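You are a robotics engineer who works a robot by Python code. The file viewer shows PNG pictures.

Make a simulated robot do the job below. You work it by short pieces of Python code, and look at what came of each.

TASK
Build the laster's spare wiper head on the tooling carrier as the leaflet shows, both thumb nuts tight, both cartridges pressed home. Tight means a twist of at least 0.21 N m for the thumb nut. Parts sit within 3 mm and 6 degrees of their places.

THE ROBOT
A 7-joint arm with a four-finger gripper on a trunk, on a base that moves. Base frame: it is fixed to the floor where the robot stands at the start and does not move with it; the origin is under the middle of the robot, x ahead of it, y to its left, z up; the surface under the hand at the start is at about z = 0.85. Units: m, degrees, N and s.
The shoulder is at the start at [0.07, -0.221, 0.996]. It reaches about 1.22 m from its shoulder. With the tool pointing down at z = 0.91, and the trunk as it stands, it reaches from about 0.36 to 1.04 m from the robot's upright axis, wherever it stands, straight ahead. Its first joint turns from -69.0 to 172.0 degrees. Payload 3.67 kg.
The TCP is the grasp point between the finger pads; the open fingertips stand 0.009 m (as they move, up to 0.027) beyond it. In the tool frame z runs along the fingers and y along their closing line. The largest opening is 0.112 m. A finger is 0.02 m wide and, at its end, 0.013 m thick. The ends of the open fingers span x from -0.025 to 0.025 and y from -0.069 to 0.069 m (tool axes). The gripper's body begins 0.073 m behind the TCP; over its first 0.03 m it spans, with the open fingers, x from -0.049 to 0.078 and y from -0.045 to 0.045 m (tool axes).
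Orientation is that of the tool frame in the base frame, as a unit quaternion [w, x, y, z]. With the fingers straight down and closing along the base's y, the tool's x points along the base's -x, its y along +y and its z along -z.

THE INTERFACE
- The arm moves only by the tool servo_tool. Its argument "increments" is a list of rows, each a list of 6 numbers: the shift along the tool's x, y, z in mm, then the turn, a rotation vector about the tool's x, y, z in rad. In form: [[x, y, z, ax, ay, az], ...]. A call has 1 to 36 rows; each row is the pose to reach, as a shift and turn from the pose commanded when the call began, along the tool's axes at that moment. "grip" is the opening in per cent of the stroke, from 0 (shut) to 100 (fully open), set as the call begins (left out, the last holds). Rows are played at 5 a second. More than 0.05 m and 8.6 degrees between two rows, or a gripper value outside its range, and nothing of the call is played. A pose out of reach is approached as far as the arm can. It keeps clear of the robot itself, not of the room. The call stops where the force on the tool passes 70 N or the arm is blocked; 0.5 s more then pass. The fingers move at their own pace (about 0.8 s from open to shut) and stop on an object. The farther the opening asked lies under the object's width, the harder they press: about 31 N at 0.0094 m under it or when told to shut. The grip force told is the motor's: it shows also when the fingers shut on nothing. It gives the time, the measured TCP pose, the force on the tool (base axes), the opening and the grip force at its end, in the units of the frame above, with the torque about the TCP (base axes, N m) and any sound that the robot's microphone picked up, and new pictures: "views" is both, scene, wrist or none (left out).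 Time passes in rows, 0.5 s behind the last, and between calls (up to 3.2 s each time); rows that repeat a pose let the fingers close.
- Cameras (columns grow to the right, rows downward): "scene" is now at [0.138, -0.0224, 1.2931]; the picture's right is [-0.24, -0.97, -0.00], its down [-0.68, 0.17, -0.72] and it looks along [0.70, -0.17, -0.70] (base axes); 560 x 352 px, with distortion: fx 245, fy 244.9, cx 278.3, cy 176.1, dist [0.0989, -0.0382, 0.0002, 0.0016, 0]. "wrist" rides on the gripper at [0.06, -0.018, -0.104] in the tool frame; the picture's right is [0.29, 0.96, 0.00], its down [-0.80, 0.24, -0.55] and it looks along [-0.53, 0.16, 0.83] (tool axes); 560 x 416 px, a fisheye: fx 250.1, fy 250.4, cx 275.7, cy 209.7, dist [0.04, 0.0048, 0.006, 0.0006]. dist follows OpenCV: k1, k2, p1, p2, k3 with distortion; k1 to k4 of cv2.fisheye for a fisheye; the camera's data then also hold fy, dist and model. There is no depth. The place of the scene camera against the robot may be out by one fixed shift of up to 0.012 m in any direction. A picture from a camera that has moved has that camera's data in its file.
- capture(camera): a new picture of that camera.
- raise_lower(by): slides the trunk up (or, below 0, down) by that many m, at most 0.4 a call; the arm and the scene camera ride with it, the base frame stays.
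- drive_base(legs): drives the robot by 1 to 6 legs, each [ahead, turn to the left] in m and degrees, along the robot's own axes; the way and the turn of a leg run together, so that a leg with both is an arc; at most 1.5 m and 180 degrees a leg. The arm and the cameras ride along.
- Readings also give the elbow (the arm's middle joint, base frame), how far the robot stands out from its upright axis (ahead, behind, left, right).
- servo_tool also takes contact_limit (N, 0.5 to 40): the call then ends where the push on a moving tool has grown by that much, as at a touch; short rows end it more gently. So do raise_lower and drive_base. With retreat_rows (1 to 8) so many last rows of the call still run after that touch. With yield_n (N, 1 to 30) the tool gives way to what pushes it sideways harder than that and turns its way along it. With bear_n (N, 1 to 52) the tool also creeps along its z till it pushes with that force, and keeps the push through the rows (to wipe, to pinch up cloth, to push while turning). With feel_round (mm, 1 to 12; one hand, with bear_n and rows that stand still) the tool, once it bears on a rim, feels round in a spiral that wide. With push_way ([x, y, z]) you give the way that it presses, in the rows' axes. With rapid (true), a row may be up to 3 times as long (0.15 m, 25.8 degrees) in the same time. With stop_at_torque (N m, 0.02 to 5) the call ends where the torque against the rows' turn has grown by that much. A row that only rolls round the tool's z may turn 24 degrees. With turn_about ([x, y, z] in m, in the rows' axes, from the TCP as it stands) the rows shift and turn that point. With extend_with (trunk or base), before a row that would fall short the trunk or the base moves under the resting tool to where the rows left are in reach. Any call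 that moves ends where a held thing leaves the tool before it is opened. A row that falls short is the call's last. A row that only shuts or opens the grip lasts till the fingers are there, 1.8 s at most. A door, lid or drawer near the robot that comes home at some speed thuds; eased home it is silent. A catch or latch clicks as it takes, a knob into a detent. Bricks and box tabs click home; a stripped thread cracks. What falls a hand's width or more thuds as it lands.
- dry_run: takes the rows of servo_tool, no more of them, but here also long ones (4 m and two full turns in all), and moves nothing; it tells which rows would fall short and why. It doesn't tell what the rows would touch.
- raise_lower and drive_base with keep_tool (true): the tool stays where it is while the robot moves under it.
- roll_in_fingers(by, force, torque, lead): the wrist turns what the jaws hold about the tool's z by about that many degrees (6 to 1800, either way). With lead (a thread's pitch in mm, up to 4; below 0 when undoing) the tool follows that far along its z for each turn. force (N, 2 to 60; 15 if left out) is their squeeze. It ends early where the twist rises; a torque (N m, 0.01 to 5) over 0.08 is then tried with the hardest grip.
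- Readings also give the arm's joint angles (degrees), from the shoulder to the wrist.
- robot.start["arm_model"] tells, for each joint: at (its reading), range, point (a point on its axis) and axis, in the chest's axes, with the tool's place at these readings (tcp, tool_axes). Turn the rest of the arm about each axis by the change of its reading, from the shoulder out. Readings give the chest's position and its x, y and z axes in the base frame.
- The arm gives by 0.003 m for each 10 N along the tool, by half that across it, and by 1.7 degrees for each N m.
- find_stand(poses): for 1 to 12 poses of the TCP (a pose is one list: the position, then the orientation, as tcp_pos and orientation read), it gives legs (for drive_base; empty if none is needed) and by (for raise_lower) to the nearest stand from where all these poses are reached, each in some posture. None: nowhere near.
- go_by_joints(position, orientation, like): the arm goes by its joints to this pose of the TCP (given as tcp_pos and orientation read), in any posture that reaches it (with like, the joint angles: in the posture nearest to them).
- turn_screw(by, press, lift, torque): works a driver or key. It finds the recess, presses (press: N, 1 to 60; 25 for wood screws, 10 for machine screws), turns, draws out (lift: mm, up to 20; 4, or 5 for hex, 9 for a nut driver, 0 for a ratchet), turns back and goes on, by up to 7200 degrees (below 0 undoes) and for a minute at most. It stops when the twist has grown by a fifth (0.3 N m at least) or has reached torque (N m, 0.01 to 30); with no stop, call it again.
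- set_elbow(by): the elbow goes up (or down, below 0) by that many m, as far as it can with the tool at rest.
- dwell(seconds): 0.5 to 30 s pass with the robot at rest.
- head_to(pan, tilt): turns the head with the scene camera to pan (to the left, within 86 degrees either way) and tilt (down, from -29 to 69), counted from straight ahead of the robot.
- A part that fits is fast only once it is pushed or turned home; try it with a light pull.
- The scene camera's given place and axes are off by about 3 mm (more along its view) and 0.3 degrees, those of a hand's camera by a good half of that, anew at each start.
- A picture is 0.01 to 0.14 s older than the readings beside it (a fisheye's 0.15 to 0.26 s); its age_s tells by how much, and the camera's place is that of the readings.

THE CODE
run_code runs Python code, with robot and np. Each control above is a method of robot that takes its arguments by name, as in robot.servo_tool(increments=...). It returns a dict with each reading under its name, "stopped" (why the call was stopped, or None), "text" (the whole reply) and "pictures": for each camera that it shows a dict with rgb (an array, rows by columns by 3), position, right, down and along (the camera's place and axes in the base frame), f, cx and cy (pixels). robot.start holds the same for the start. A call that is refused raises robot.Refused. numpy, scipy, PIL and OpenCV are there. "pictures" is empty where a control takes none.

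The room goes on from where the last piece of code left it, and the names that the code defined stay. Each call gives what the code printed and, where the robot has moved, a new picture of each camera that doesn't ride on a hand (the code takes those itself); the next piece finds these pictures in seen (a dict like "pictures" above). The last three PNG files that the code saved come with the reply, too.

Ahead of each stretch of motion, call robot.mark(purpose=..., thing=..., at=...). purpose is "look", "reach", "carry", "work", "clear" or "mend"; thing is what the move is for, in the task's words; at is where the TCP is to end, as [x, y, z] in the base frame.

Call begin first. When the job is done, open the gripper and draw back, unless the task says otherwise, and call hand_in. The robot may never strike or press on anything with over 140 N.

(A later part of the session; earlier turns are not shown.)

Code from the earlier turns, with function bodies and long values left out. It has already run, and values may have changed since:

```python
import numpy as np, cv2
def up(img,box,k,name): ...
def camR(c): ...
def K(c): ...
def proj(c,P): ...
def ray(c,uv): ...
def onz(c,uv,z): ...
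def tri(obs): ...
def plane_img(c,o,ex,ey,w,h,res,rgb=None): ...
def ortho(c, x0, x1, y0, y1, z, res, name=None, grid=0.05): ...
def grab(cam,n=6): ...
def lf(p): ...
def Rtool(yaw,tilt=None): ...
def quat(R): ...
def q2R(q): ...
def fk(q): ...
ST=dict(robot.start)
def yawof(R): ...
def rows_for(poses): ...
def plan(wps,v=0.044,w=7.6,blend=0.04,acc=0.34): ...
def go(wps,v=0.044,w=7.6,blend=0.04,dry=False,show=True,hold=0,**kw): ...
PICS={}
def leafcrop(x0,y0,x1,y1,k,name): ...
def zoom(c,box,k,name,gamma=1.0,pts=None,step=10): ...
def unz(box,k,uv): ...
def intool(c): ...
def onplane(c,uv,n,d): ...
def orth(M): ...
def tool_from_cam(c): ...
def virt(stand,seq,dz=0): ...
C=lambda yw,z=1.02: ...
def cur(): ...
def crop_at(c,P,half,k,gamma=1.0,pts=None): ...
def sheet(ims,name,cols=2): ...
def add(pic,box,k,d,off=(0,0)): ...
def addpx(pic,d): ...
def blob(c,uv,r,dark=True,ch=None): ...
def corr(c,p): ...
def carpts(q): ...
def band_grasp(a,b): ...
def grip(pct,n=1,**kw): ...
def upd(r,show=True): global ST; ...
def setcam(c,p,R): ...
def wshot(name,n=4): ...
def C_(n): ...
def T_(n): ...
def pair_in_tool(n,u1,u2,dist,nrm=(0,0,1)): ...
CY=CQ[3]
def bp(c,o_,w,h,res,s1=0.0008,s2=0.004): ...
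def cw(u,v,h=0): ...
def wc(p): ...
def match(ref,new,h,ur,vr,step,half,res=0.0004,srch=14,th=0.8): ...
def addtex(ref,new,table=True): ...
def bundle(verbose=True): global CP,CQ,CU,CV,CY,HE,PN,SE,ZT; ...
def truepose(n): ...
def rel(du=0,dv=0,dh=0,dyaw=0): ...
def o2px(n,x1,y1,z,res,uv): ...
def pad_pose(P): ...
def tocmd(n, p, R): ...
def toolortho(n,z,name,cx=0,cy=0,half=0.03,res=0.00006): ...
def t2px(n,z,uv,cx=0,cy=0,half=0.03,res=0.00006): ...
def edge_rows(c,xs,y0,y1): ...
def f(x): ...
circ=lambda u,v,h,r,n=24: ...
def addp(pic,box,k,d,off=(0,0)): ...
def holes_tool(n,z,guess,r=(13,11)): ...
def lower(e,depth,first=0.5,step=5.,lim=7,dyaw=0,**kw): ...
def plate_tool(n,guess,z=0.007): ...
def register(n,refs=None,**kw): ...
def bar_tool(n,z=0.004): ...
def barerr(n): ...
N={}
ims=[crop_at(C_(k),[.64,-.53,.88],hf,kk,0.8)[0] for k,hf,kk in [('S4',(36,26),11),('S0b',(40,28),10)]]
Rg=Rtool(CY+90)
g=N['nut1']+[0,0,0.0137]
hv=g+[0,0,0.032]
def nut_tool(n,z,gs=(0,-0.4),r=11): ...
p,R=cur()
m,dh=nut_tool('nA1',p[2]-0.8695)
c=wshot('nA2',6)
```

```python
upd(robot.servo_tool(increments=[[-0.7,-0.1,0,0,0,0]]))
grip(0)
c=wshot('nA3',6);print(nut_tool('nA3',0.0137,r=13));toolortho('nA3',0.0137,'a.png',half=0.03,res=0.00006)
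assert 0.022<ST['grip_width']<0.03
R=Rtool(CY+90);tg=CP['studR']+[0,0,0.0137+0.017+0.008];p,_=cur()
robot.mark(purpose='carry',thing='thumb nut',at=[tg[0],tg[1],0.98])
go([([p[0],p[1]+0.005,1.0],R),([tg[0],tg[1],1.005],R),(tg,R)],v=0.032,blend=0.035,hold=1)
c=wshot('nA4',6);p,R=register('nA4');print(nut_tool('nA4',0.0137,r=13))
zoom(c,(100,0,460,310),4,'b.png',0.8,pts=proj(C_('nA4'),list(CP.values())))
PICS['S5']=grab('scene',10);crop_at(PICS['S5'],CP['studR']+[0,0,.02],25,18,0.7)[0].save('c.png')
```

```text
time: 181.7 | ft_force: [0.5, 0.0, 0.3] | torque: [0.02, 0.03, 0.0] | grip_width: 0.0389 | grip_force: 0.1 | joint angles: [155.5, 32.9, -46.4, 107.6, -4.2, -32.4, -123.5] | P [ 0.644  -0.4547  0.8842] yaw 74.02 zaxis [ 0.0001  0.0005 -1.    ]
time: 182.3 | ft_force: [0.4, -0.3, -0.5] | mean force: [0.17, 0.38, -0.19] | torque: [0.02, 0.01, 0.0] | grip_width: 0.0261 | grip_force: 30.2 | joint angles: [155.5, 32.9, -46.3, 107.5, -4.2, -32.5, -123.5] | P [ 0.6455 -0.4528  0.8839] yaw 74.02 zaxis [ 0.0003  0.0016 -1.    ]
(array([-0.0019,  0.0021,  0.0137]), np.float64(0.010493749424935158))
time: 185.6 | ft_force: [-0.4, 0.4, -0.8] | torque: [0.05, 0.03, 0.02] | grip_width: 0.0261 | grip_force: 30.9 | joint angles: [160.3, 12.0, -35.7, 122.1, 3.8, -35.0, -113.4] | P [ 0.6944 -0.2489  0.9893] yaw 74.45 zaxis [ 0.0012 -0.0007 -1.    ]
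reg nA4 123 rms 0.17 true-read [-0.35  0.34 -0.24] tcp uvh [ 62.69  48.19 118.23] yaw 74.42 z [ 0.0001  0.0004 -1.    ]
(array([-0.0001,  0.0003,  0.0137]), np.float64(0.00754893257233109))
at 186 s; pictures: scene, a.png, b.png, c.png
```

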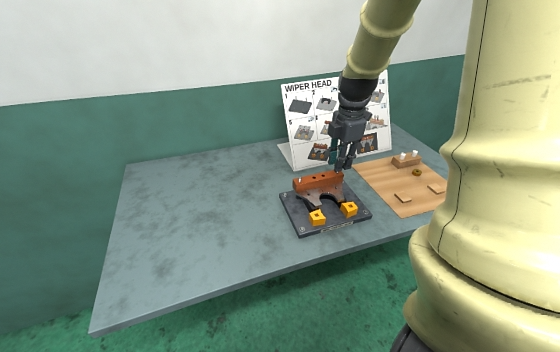

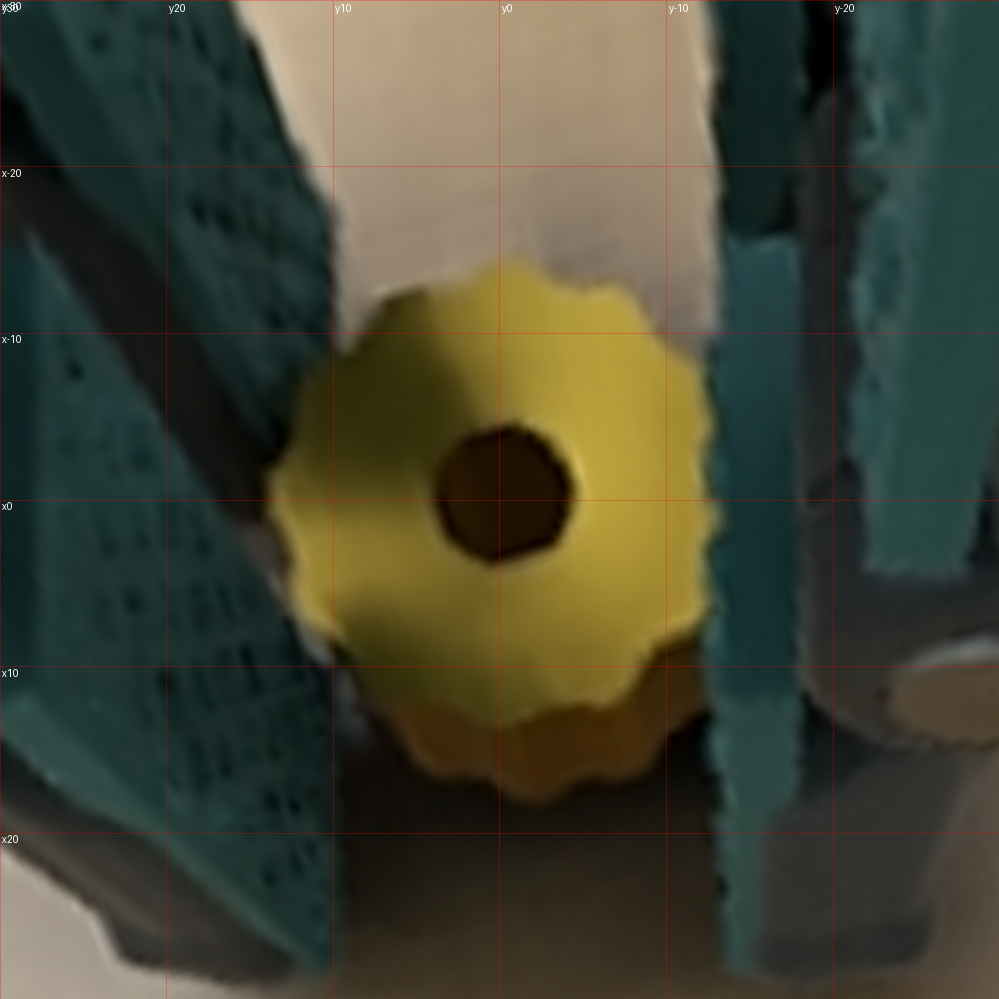

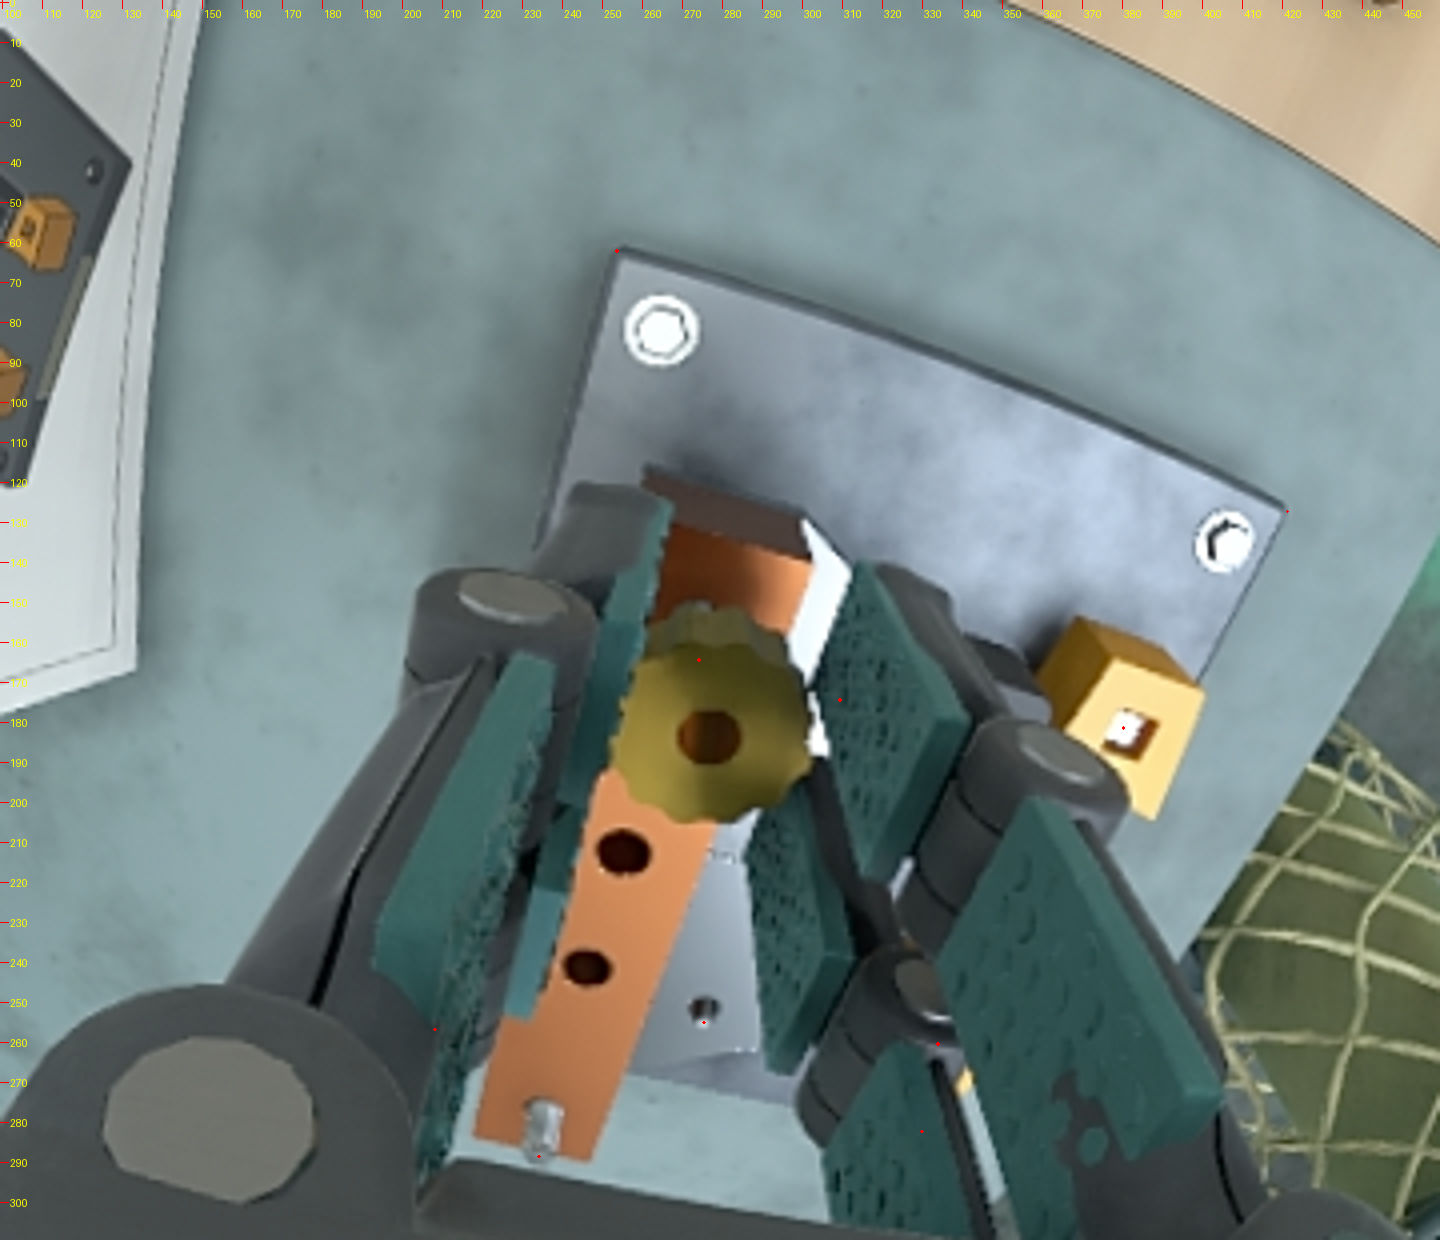

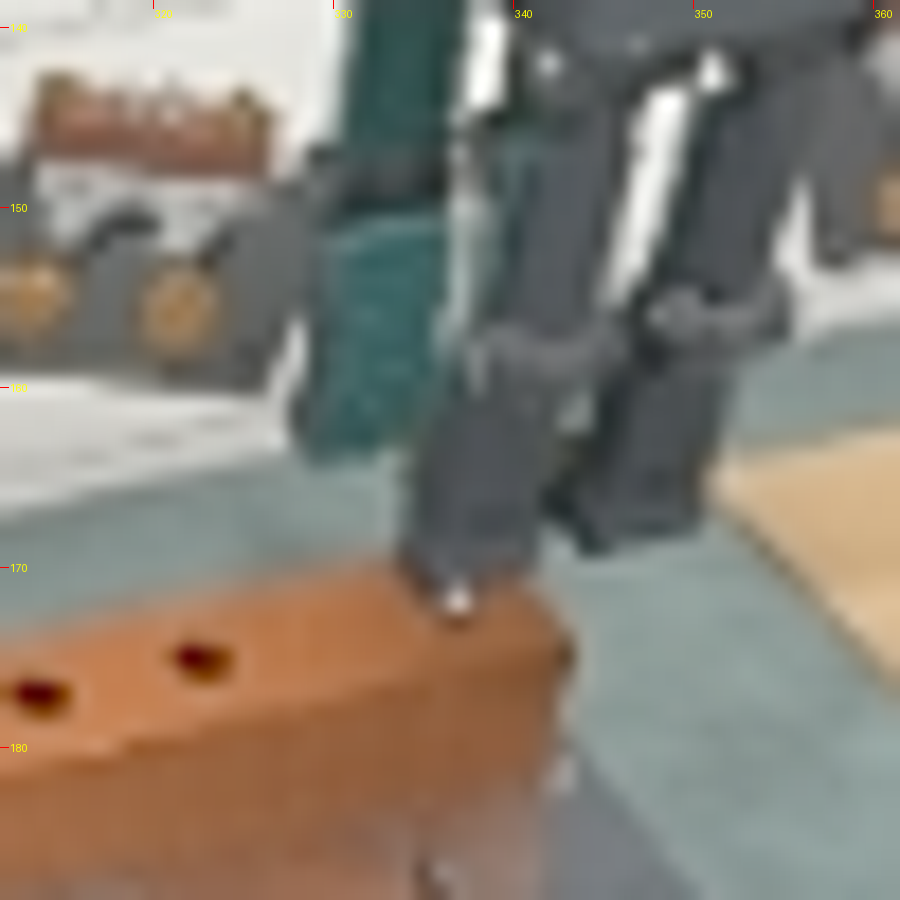

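```python
hole=np.array([-0.00035,-0.0003,0.030]);e=wc(CP['studR'])-wc(p+R@hole);print(e)
go([rel(e[0],e[1],e[2]+2)],v=0.008,hold=1)
wshot('nA5',6);p,R=register('nA5');e=wc(CP['studR'])-wc(p+R@hole);print(e)
if np.abs(e[:2]).max()<1.0:
    r=lower(e*0.7,15,first=0.3,step=1.2,lim=4)
    wshot('nA6',4);p,R=register('nA6');print(wc(CP['studR'])-wc(p+R@hole))
    toolortho('nA6',0.0137,'a.png',half=0.03,res=0.00006)
```

```text
[-0.1678  1.4482 -8.51  ]
time: 186.7 | ft_force: [-0.2, -0.1, -1.5] | torque: [-0.02, -0.01, -0.02] | grip_width: 0.0261 | grip_force: 31.1 | joint angles: [159.7, 12.4, -35.4, 122.0, 3.8, -34.4, -113.3] | P [ 0.6965 -0.2482  0.9824] yaw 74.45 zaxis [ 0.001   0.0002 -1.    ]
reg nA5 118 rms 0.19 true-read [-1.59 -0.73  0.69] tcp uvh [ 62.79  49.15 112.26] yaw 74.42 z [-0.0001  0.0007 -1.    ]
[-0.2653  0.4912 -2.5383]
time: 189.9 | ft_force: [-1.9, 0.4, 1.6] | torque: [0.0, 0.08, 0.0] | grip_width: 0.0261 | grip_force: 31.2 | joint angles: [158.8, 13.2, -35.1, 122.2, 3.7, -33.2, -113.2] | stopped in row 13: the force on the tool changed by as much as was asked; the commanded pose now lies on the row's line, as far along as the tool got | P [ 0.6959 -0.2487  0.9705] yaw 74.33 zaxis [-0.0011  0.0015 -1.    ]
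reg nA6 101 rms 0.21 true-read [-0.37  0.03  0.55] tcp uvh [ 62.42  49.68 100.31] yaw 74.41 z [-0.0014  0.0007 -1.    ]
[0.0954 0.0014 9.4145]
at 190 s; pictures: scene, a.png
```

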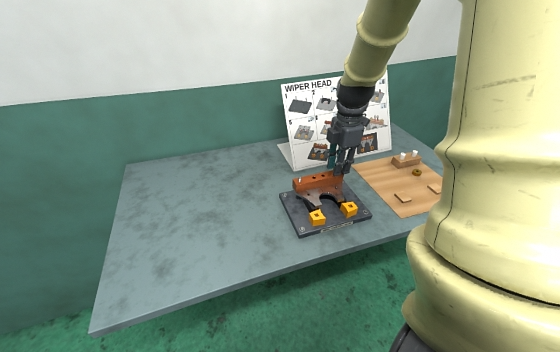

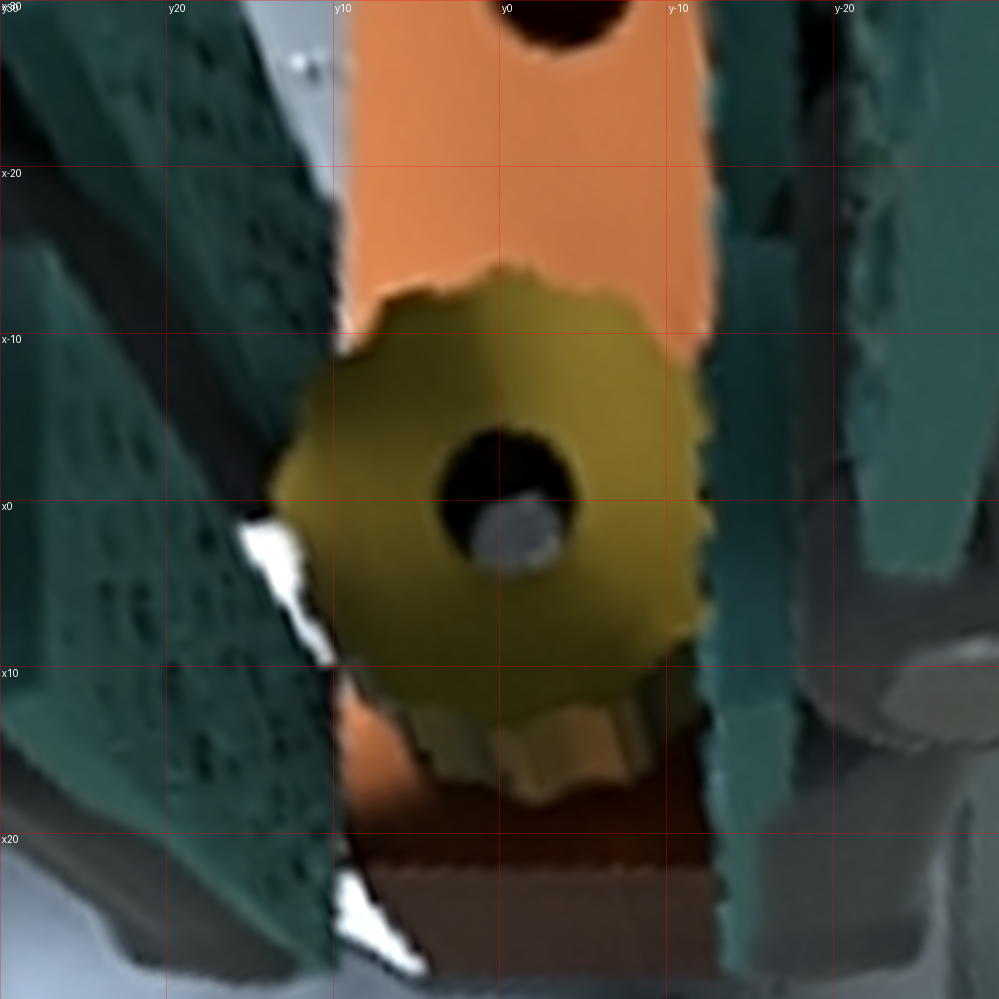

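```python
robot.mark(purpose='work',thing='thumb nut',at=list(cur()[0]-[0,0,0.0046]))
r=upd(robot.roll_in_fingers(by=720,force=15,torque=0.3,lead=1.25));print({k:v for k,v in r.items() if k not in robot.start and k!='pictures'})
wshot('nA7',4);p,R=register('nA7')
ims=[toolortho('nA7',0.0137,None,half=0.03,res=0.00008),zoom(PICS['nA7'],(150,60,400,310),3,None,0.8,pts=proj(C_('nA7'),circ(62.15,49.94,84.1,14.1)))];sheet(ims,'a.png')
```

```text
time: 215.3 | ft_force: [0.4, 0.9, 0.1] | mean force: [-1.23, -0.36, -0.69] | torque: [-0.01, -0.01, 0.03] | grip_width: 0.0393 | grip_force: 0.0 | joint angles: [148.9, 1.5, -43.4, 121.9, 32.5, -38.7, 41.6] | fingers rolled: 720.0 | strokes: 5 | P [ 0.6972 -0.2483  0.9688] yaw -106.27 zaxis [-0.0083  0.0035 -1.    ]
{'mean force': [-1.23, -0.36, -0.69], 'fingers rolled': 720.0, 'strokes': 5}
reg nA7 85 rms 0.16 true-read [ 0.3  -0.64  0.63] tcp uvh [62.08 51.62 98.6 ] yaw -106.36 z [-0.01    0.0027 -0.9999]
at 215 s; pictures: scene, a.png
```

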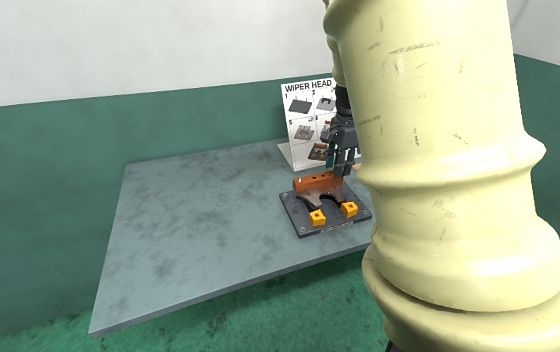

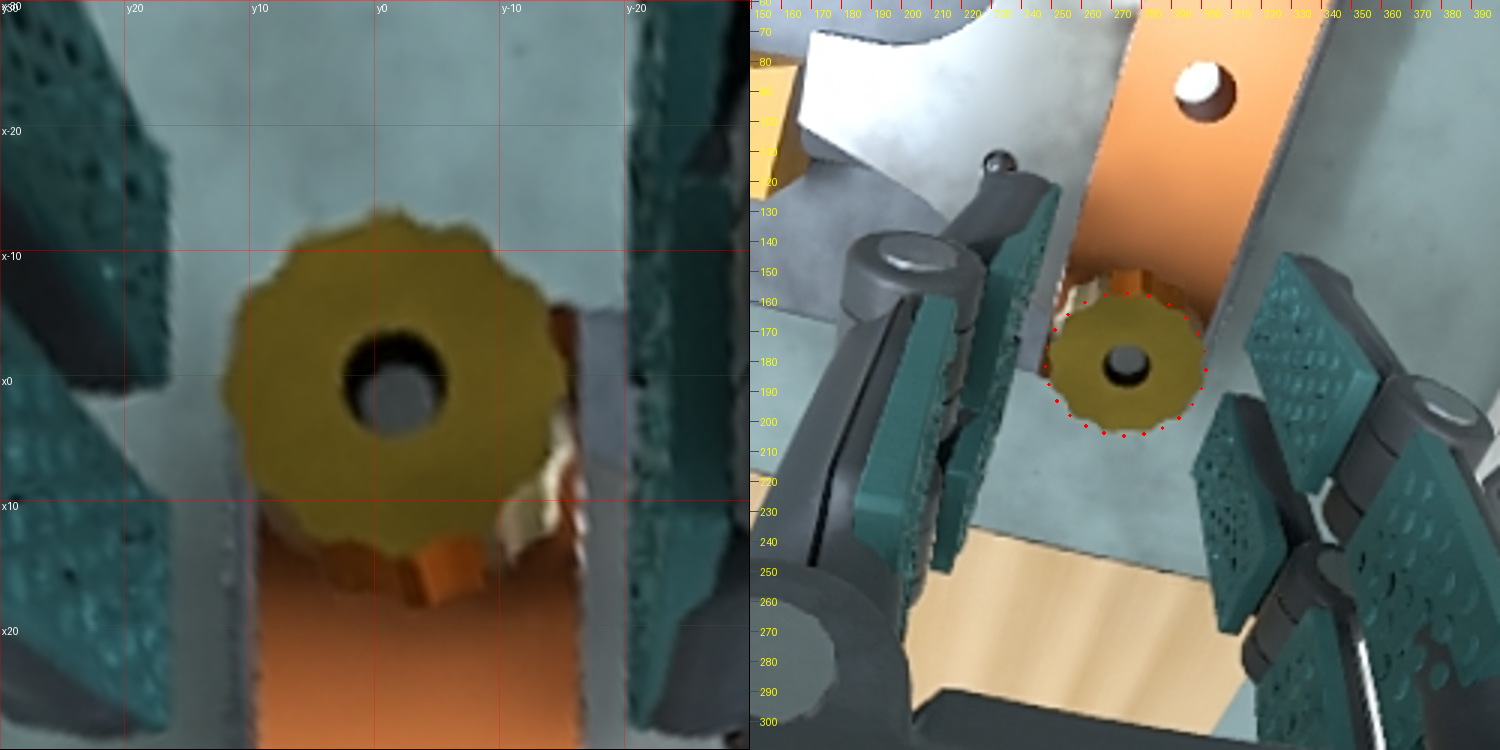

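```python
go([rel(0,-1.1,-0.5)],v=0.008)
r=upd(robot.roll_in_fingers(by=1080,force=15,torque=0.3,lead=1.25))
wshot('nA8',4);p,R=register('nA8')
ims=[toolortho('nA8',0.0137,None,half=0.03,res=0.00008),zoom(PICS['nA8'],(150,60,400,310),3,None,0.8,pts=proj(C_('nA8'),circ(62.15,49.94,82,14.1)))];sheet(ims,'a.png')
```

```text
time: 215.8 | ft_force: [-0.7, 0.4, -0.3] | torque: [0.0, 0.0, -0.02] | grip_width: 0.0393 | grip_force: 0.1 | joint angles: [149.0, 1.5, -43.4, 122.2, 32.5, -38.5, 41.5] | P [ 0.6958 -0.248   0.9698] yaw -106.15 zaxis [-0.0091  0.0025 -1.    ]
time: 238.4 | ft_force: [-0.2, -0.1, 0.4] | mean force: [-0.17, 0.28, 0.3] | torque: [-0.02, 0.01, 0.02] | grip_width: 0.0382 | grip_force: 0.1 | joint angles: [154.6, 8.4, -38.2, 121.8, 16.5, -35.1, 32.5] | fingers rolled: 374.0 | strokes: 5 | stopped: the twist at the wrist rose to the torque asked for | P [ 0.6968 -0.2486  0.9684] yaw -82.90 zaxis [-0.0131  0.009  -0.9999]
reg nA8 106 rms 0.15 true-read [ 0.21 -1.24 -0.54] tcp uvh [63.08 51.41 97.06] yaw -82.89 z [-0.014   0.0085 -0.9999]
at 238 s; pictures: scene, a.png
```

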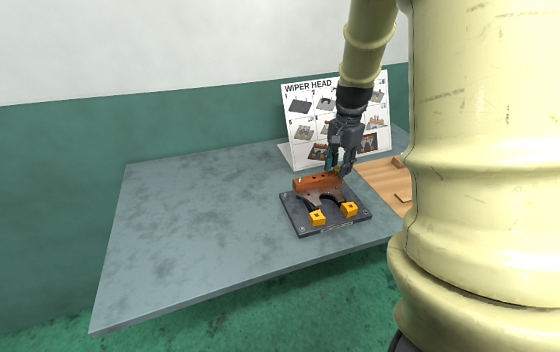

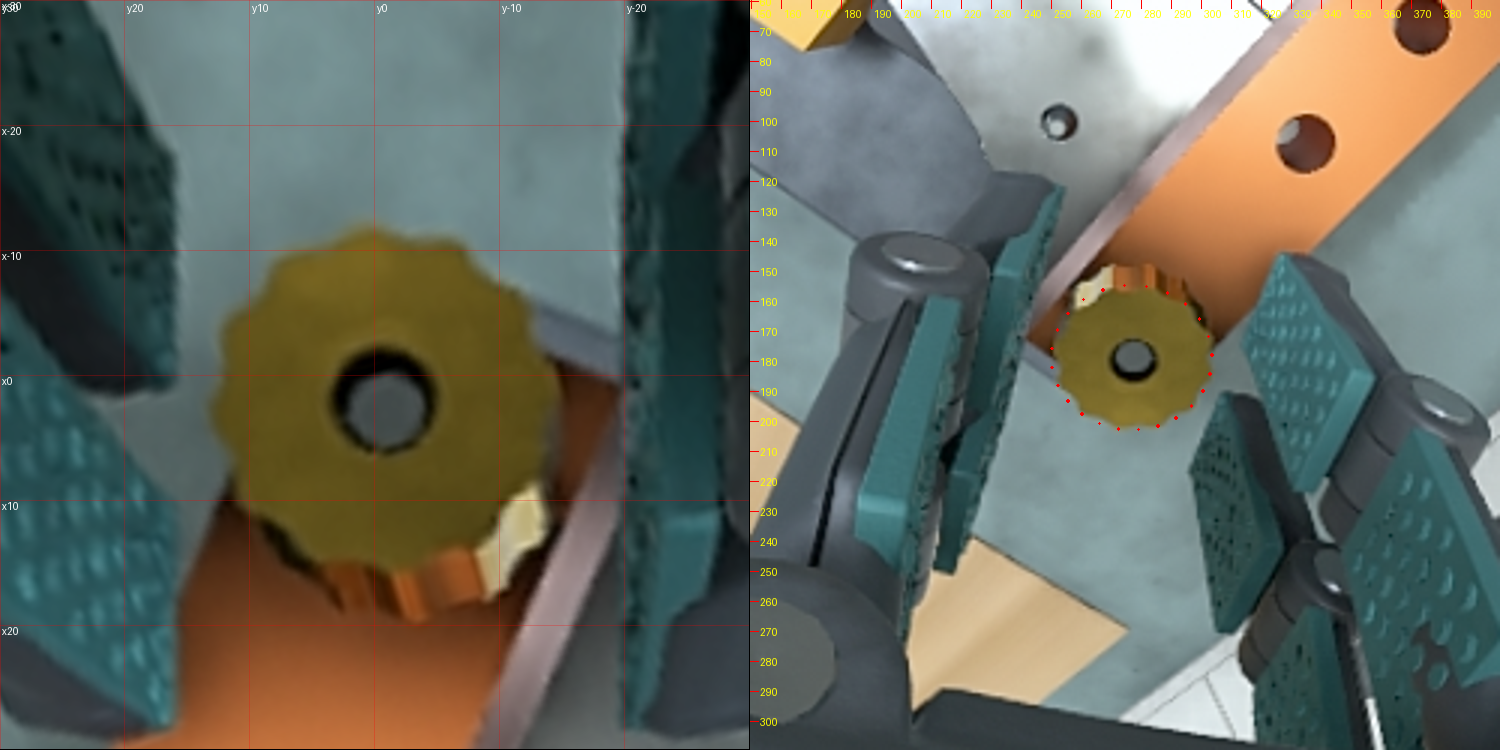

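```python
p,R=cur();Rg=Rtool(CY);g=N['nut2']+[0,0,0.0137];hv=g+[0,0,0.032]
robot.mark(purpose='reach',thing='second thumb nut',at=list(g))
go([(p+[0,0,0.045],None),(hv+[0.0,0.02,0.085],Rg),(hv,None)],v=0.036,blend=0.02,hold=1,grip=38)
c=wshot('nB1',6);toolortho('nB1',cur()[0][2]-0.8695,'a.png',half=0.03,res=0.00006);zoom(c,(60,0,460,310),3,'b.png',0.8);print(nut_tool('nB1',cur()[0][2]-0.8695))
```

```text
time: 242.2 | ft_force: [-0.2, 0.2, -0.3] | torque: [-0.01, 0.02, -0.01] | grip_width: 0.0423 | grip_force: 0.0 | joint angles: [154.9, 34.1, -55.8, 99.1, 5.9, -39.5, -49.5] | P [ 0.6007 -0.5492  0.916 ] yaw -15.75 zaxis [ 0.0019 -0.0043 -1.    ]
(array([0.0019, 0.0025, 0.0465]), np.float64(0.008252453544115985))
at 242 s; pictures: scene, a.png, b.png
```

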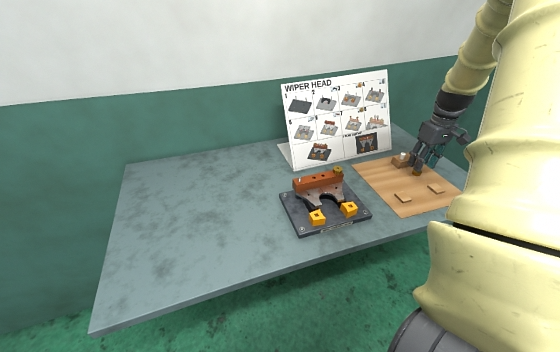

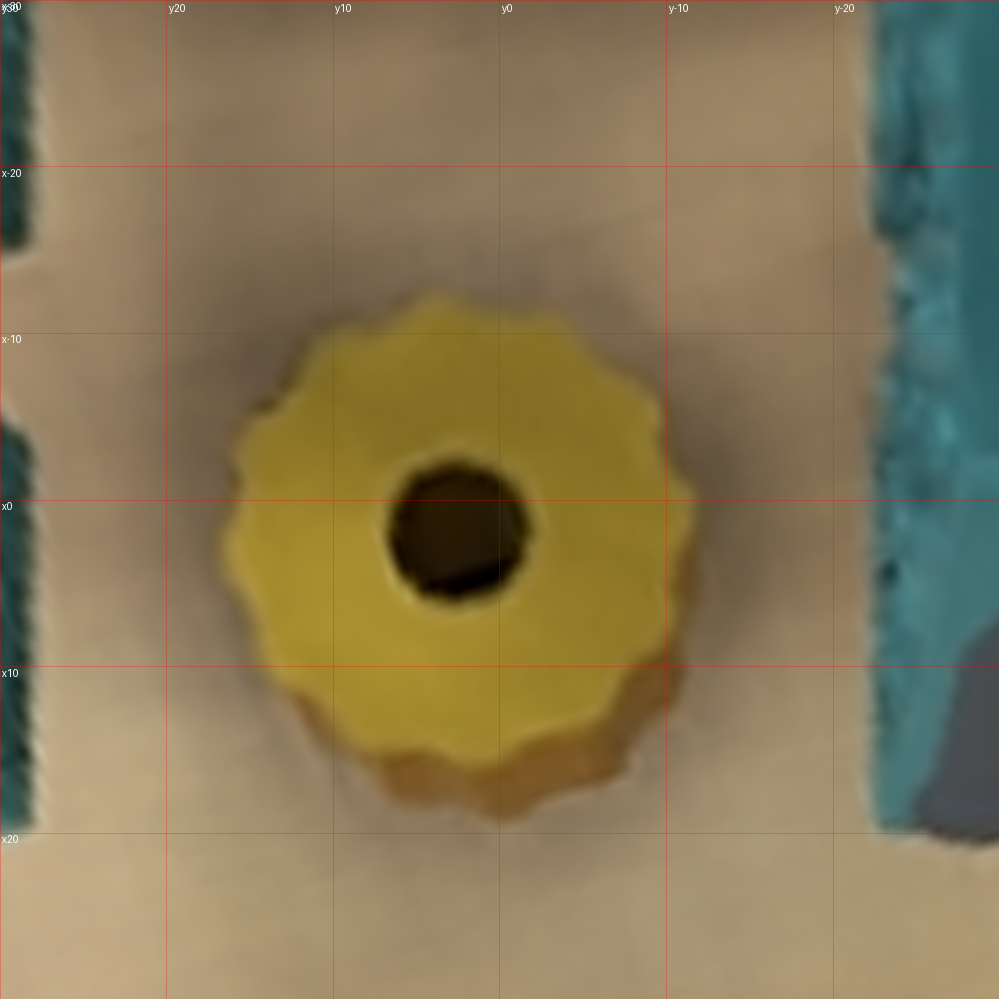

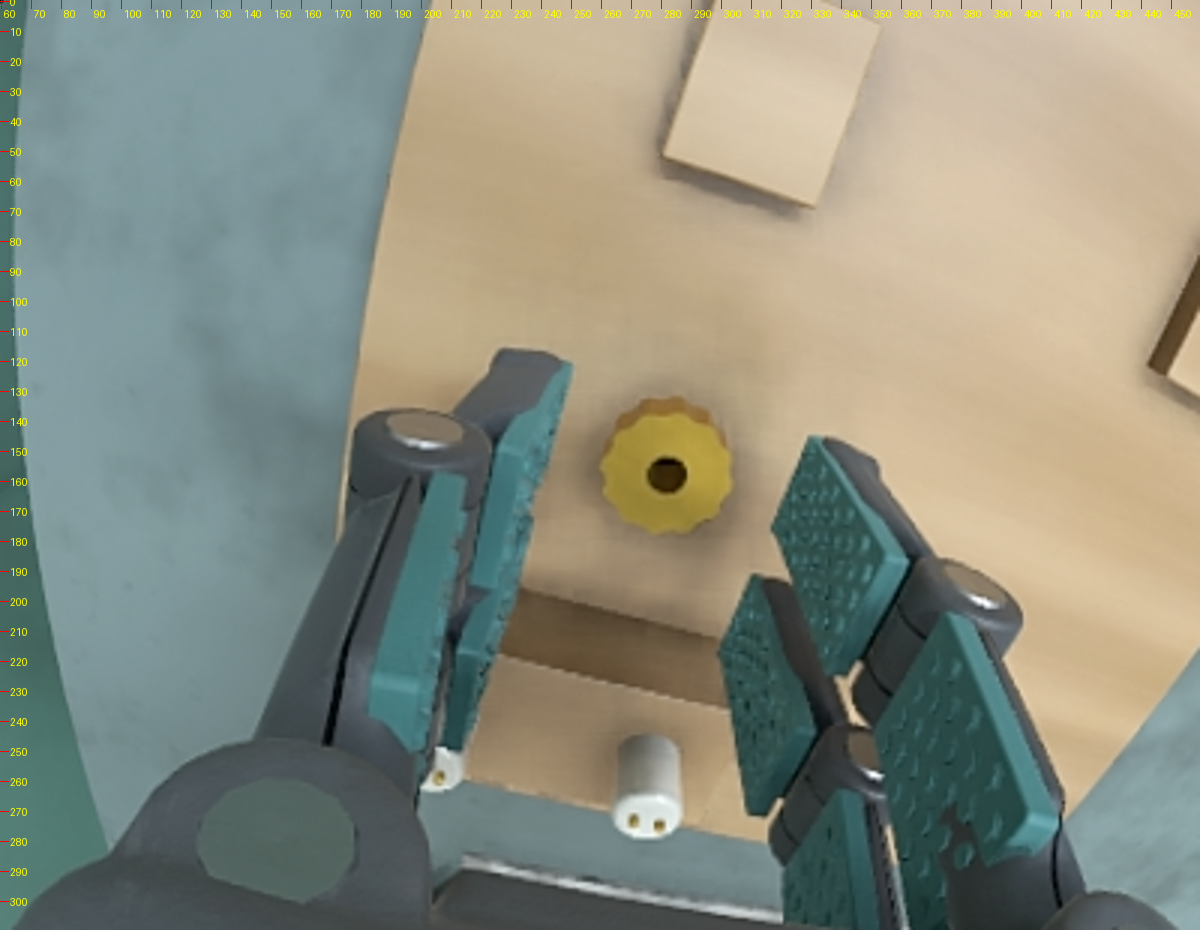

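```python
p,R=cur();m=np.array([0.0019,0.0025,0.0465]);d=m-[-0.0003,-0.0003,0.0137]
r=go([(p+R@(d*[1,1,0.4]),R),(p+R@d,R)],v=0.005,blend=0.005,contact_limit=6,hold=1)
c=wshot('nB2',6);print(nut_tool('nB2',0.0137,r=13));toolortho('nB2',0.0137,'a.png',half=0.03,res=0.00006)
```

```text
time: 244.4 | ft_force: [0.4, -0.4, -0.5] | torque: [-0.01, 0.01, -0.01] | grip_width: 0.0423 | grip_force: 0.0 | joint angles: [153.3, 36.2, -54.5, 99.7, 5.8, -36.4, -49.4] | P [ 0.5988 -0.5465  0.8813] yaw -15.75 zaxis [ 0.0028 -0.0028 -1.    ]
(array([-0.0011, -0.0011,  0.0137]), np.float64(0.00847315826308454))
at 244 s; pictures: scene, a.png
```

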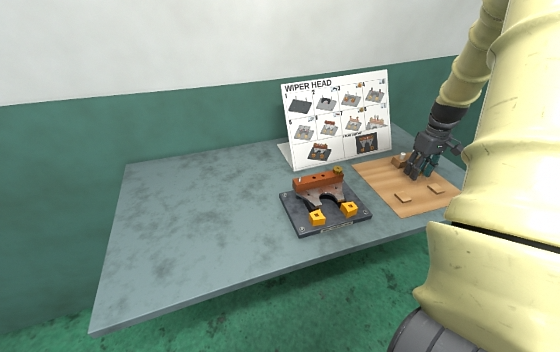

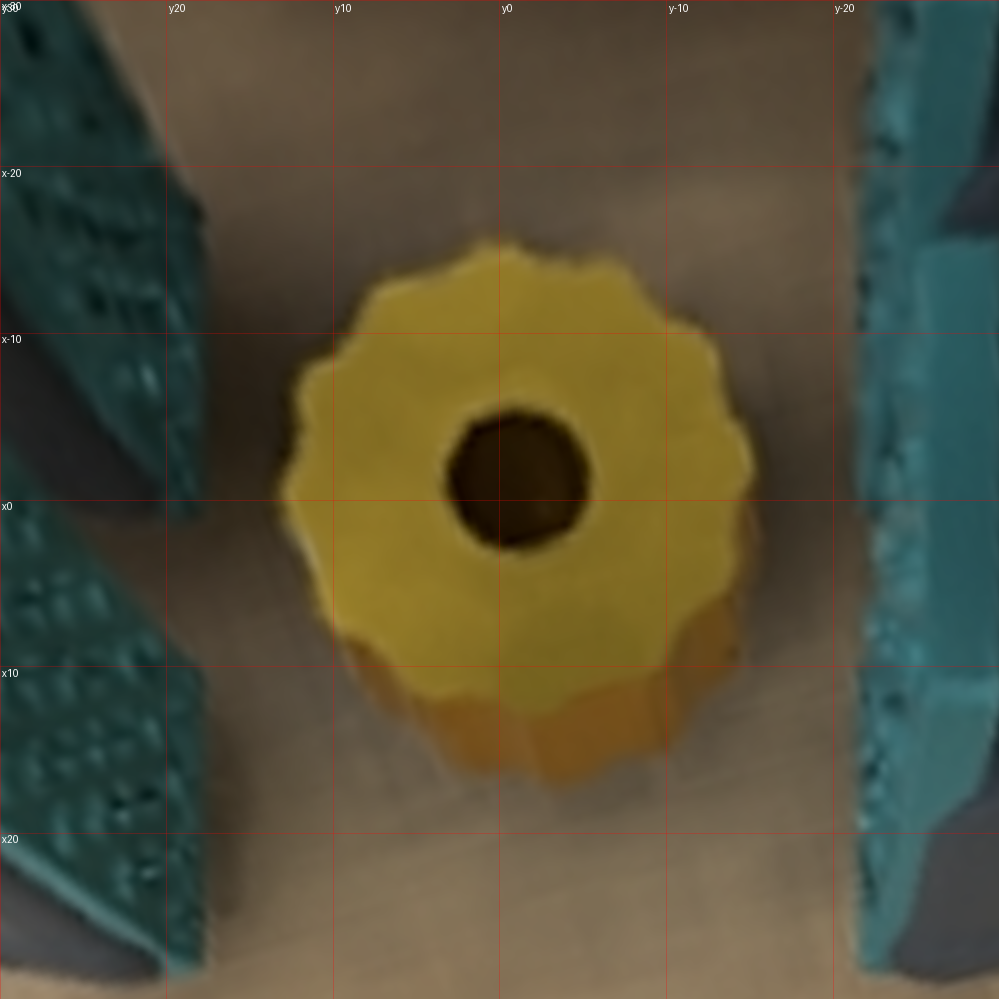

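```python
upd(robot.servo_tool(increments=[[-0.4,-0.6,0,0,0,0]]*4,grip=0))
assert 0.022<ST['grip_width']<0.03 and ST['grip_force']>20
R=Rtool(CY+60);tg=CP['studL']+[0,0,0.0137+0.016+0.007];p,_=cur()
robot.mark(purpose='carry',thing='second thumb nut',at=[tg[0],tg[1],0.971])
go([([p[0]-0.003,p[1]+0.005,1.0],None),([tg[0],tg[1],1.008],R),(tg,R)],v=0.036,blend=0.035,hold=1)
REFS=['car2','car1','spA4','spB4']
c=wshot('nB4',6);p,R=register('nB4');print(nut_tool('nB4',0.0137,r=13))
zoom(c,(100,0,460,310),3,'b.png',0.8,pts=proj(C_('nB4'),list(CP.values())));toolortho('nB4',0.013,'a.png',half=0.03,res=0.00006)
```

```text
time: 245.6 | ft_force: [0.1, 0.4, -0.3] | mean force: [-0.17, 0.19, 0.0] | torque: [0.0, 0.0, 0.0] | grip_width: 0.0254 | grip_force: 30.7 | joint angles: [153.2, 36.3, -54.5, 99.6, 5.8, -36.6, -49.4] | P [ 0.5989 -0.5468  0.8814] yaw -15.75 zaxis [ 0.0018 -0.0011 -1.    ]
time: 249.9 | ft_force: [0.4, -0.7, -0.7] | torque: [-0.02, -0.01, 0.0] | grip_width: 0.0254 | grip_force: 30.5 | joint angles: [160.2, 7.4, -22.6, 125.7, 1.8, -33.5, -67.7] | P [ 0.7292 -0.1262  0.9865] yaw 44.02 zaxis [-0.0065  0.0037 -1.    ]
reg nB4 244 rms 0.17 true-read [ 0.17  0.52 -0.57] tcp uvh [-65.1   48.61 115.18] yaw 44.07 z [-0.007   0.0026 -1.    ]
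(array([-0.0018, -0.0001,  0.0137]), np.float64(0.008176985995361498))
at 250 s; pictures: scene, b.png, a.png
```

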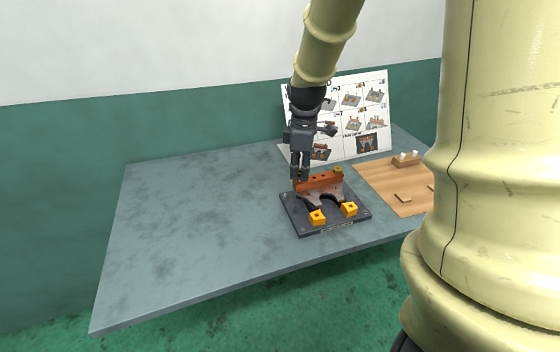

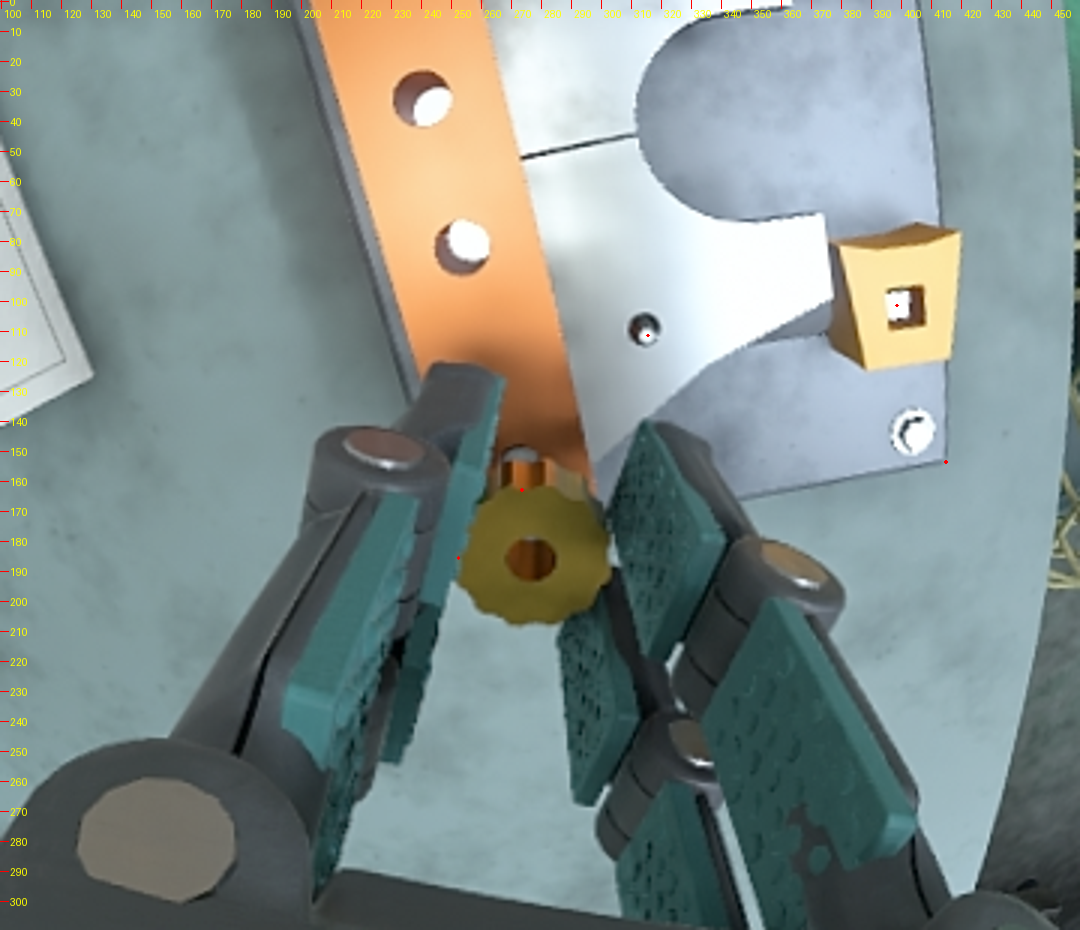

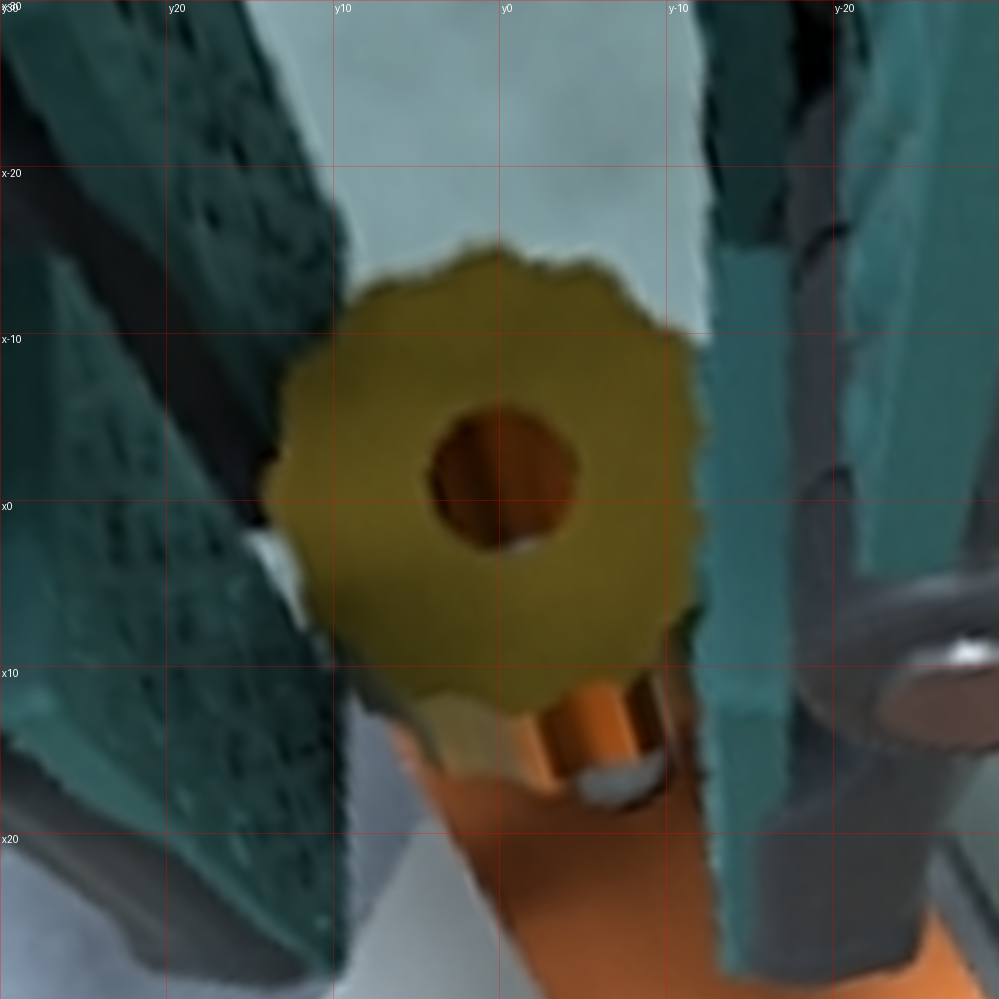

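```python
hole=np.array([-0.00055,-0.00035,0.0278]);Rv=Rtool(yawof(R))
go([tocmd('nB4',CP['studL']+[0,0,0.002]-Rv@hole,Rv)],v=0.008,hold=1)
wshot('nB5',6);p,R=register('nB5');e=wc(CP['studL'])-wc(p+R@hole);print(e)
if np.abs(e[:2]).max()<1.0:
    r=lower(e*0.7,15,first=0.3,step=1.2,lim=4)
    wshot('nB6',4);p,R=register('nB6');print(wc(CP['studL'])-wc(p+R@hole))
    toolortho('nB6',0.012,'a.png',half=0.03,res=0.00008)
```

```text
time: 250.8 | ft_force: [0.2, 0.0, -0.9] | torque: [-0.03, -0.01, 0.01] | grip_width: 0.0254 | grip_force: 30.9 | joint angles: [159.8, 7.8, -22.9, 125.8, 1.6, -32.5, -67.9] | P [ 0.7291 -0.1315  0.9815] yaw 44.04 zaxis [ 0.0012 -0.0026 -1.    ]
reg nB5 252 rms 0.18 true-read [0.64 1.15 0.63] tcp uvh [-60.79  50.17 111.36] yaw 44.04 z [-0.0004 -0.0013 -1.    ]
[-1.1011 -0.8099 -3.84  ]
at 251 s; pictures: scene
```

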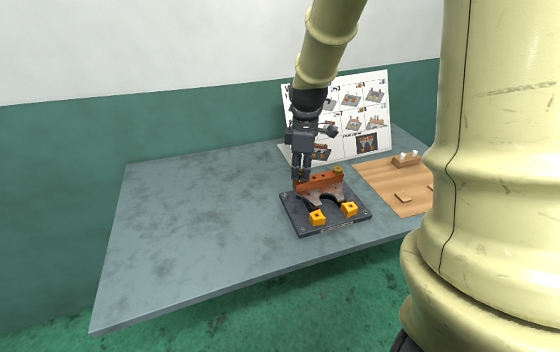

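```python
go([rel(e[0]*0.85,e[1]*0.85,-2.5)],v=0.008,hold=1)
wshot('nB5',6);p,R=register('nB5');e=wc(CP['studL'])-wc(p+R@hole);print(e)
if np.abs(e[:2]).max()<0.9:
    r=lower(e*0.7,14,first=0.3,step=1.2,lim=4)
    wshot('nB6',4);p,R=register('nB6');print(wc(CP['studL'])-wc(p+R@hole))
    toolortho('nB6',0.012,'a.png',half=0.03,res=0.00008)
```

```text
time: 251.7 | ft_force: [-0.9, 0.0, -1.3] | torque: [0.04, 0.0, 0.0] | grip_width: 0.0254 | grip_force: 30.8 | joint angles: [159.7, 7.8, -22.7, 126.0, 1.6, -32.1, -67.9] | P [ 0.7299 -0.1301  0.9793] yaw 44.02 zaxis [ 0.002  -0.0039 -1.    ]
reg nB5 254 rms 0.18 true-read [-0.28  0.99  0.4 ] tcp uvh [-61.87  49.78 108.94] yaw 44.04 z [ 0.0002 -0.0023 -1.    ]
[-0.0411 -0.4432 -1.4139]
time: 253.5 | ft_force: [1.9, 0.3, -0.5] | torque: [0.05, -0.04, -0.01] | grip_width: 0.0254 | grip_force: 30.6 | joint angles: [159.5, 7.9, -22.7, 126.1, 1.6, -31.8, -67.8] | stopped in row 7: the force on the tool changed by as much as was asked; the commanded pose now lies on the row's line, as far along as the tool got | P [ 0.7297 -0.1298  0.9773] yaw 44.02 zaxis [ 0.002  -0.0039 -1.    ]
reg nB6 251 rms 0.18 true-read [-0.29  0.5  -0.36] tcp uvh [-61.64  49.63 106.18] yaw 44.05 z [-0.     -0.0013 -1.    ]
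[-0.2523 -0.2804  1.339 ]
at 254 s; pictures: scene, a.png
```

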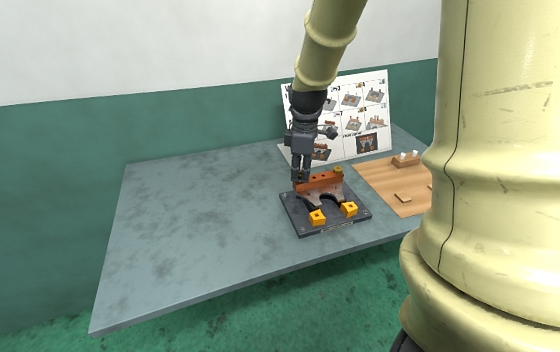

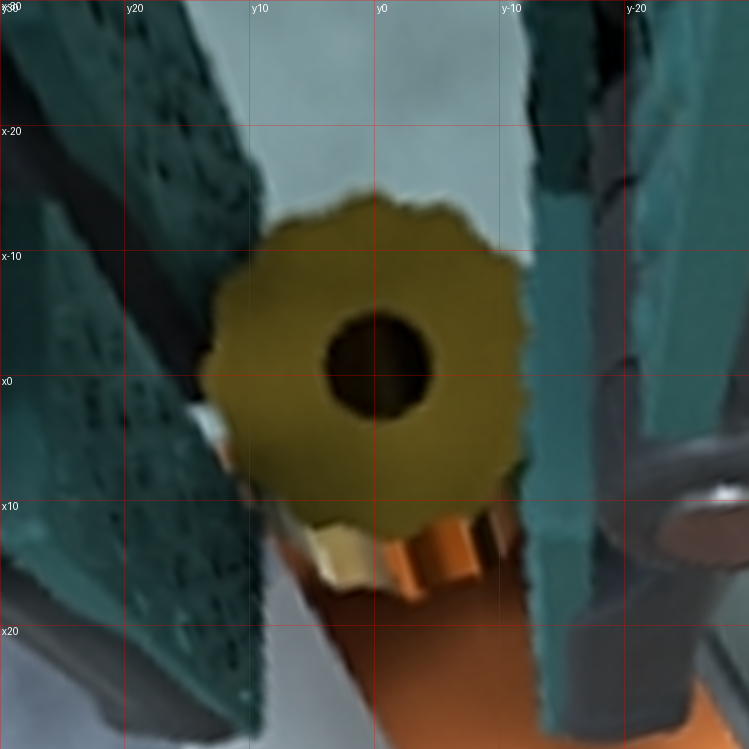

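```python
r=lower([-0.2,0.3],11,first=0.3,step=1.2,lim=6)
wshot('nB6',4);p,R=register('nB6');print(wc(CP['studL'])-wc(p+R@hole))
toolortho('nB6',0.012,'a.png',half=0.03,res=0.00008)
```

```text
time: 256.3 | ft_force: [3.0, 0.8, -2.4] | torque: [0.0, -0.08, -0.03] | grip_width: 0.0254 | grip_force: 31.2 | joint angles: [158.7, 8.3, -22.5, 126.3, 1.5, -30.6, -67.7] | stopped in row 11: the force on the tool changed by as much as was asked; the commanded pose now lies on the row's line, as far along as the tool got | P [ 0.7297 -0.1298  0.9673] yaw 44.03 zaxis [ 0.0037 -0.0029 -1.    ]
reg nB6 235 rms 0.18 true-read [-0.07  1.04  0.61] tcp uvh [-62.29  49.69  97.11] yaw 44.05 z [ 0.0026 -0.002  -1.    ]
[ 0.4027 -0.4182 10.4111]
at 256 s; pictures: scene, a.png
```

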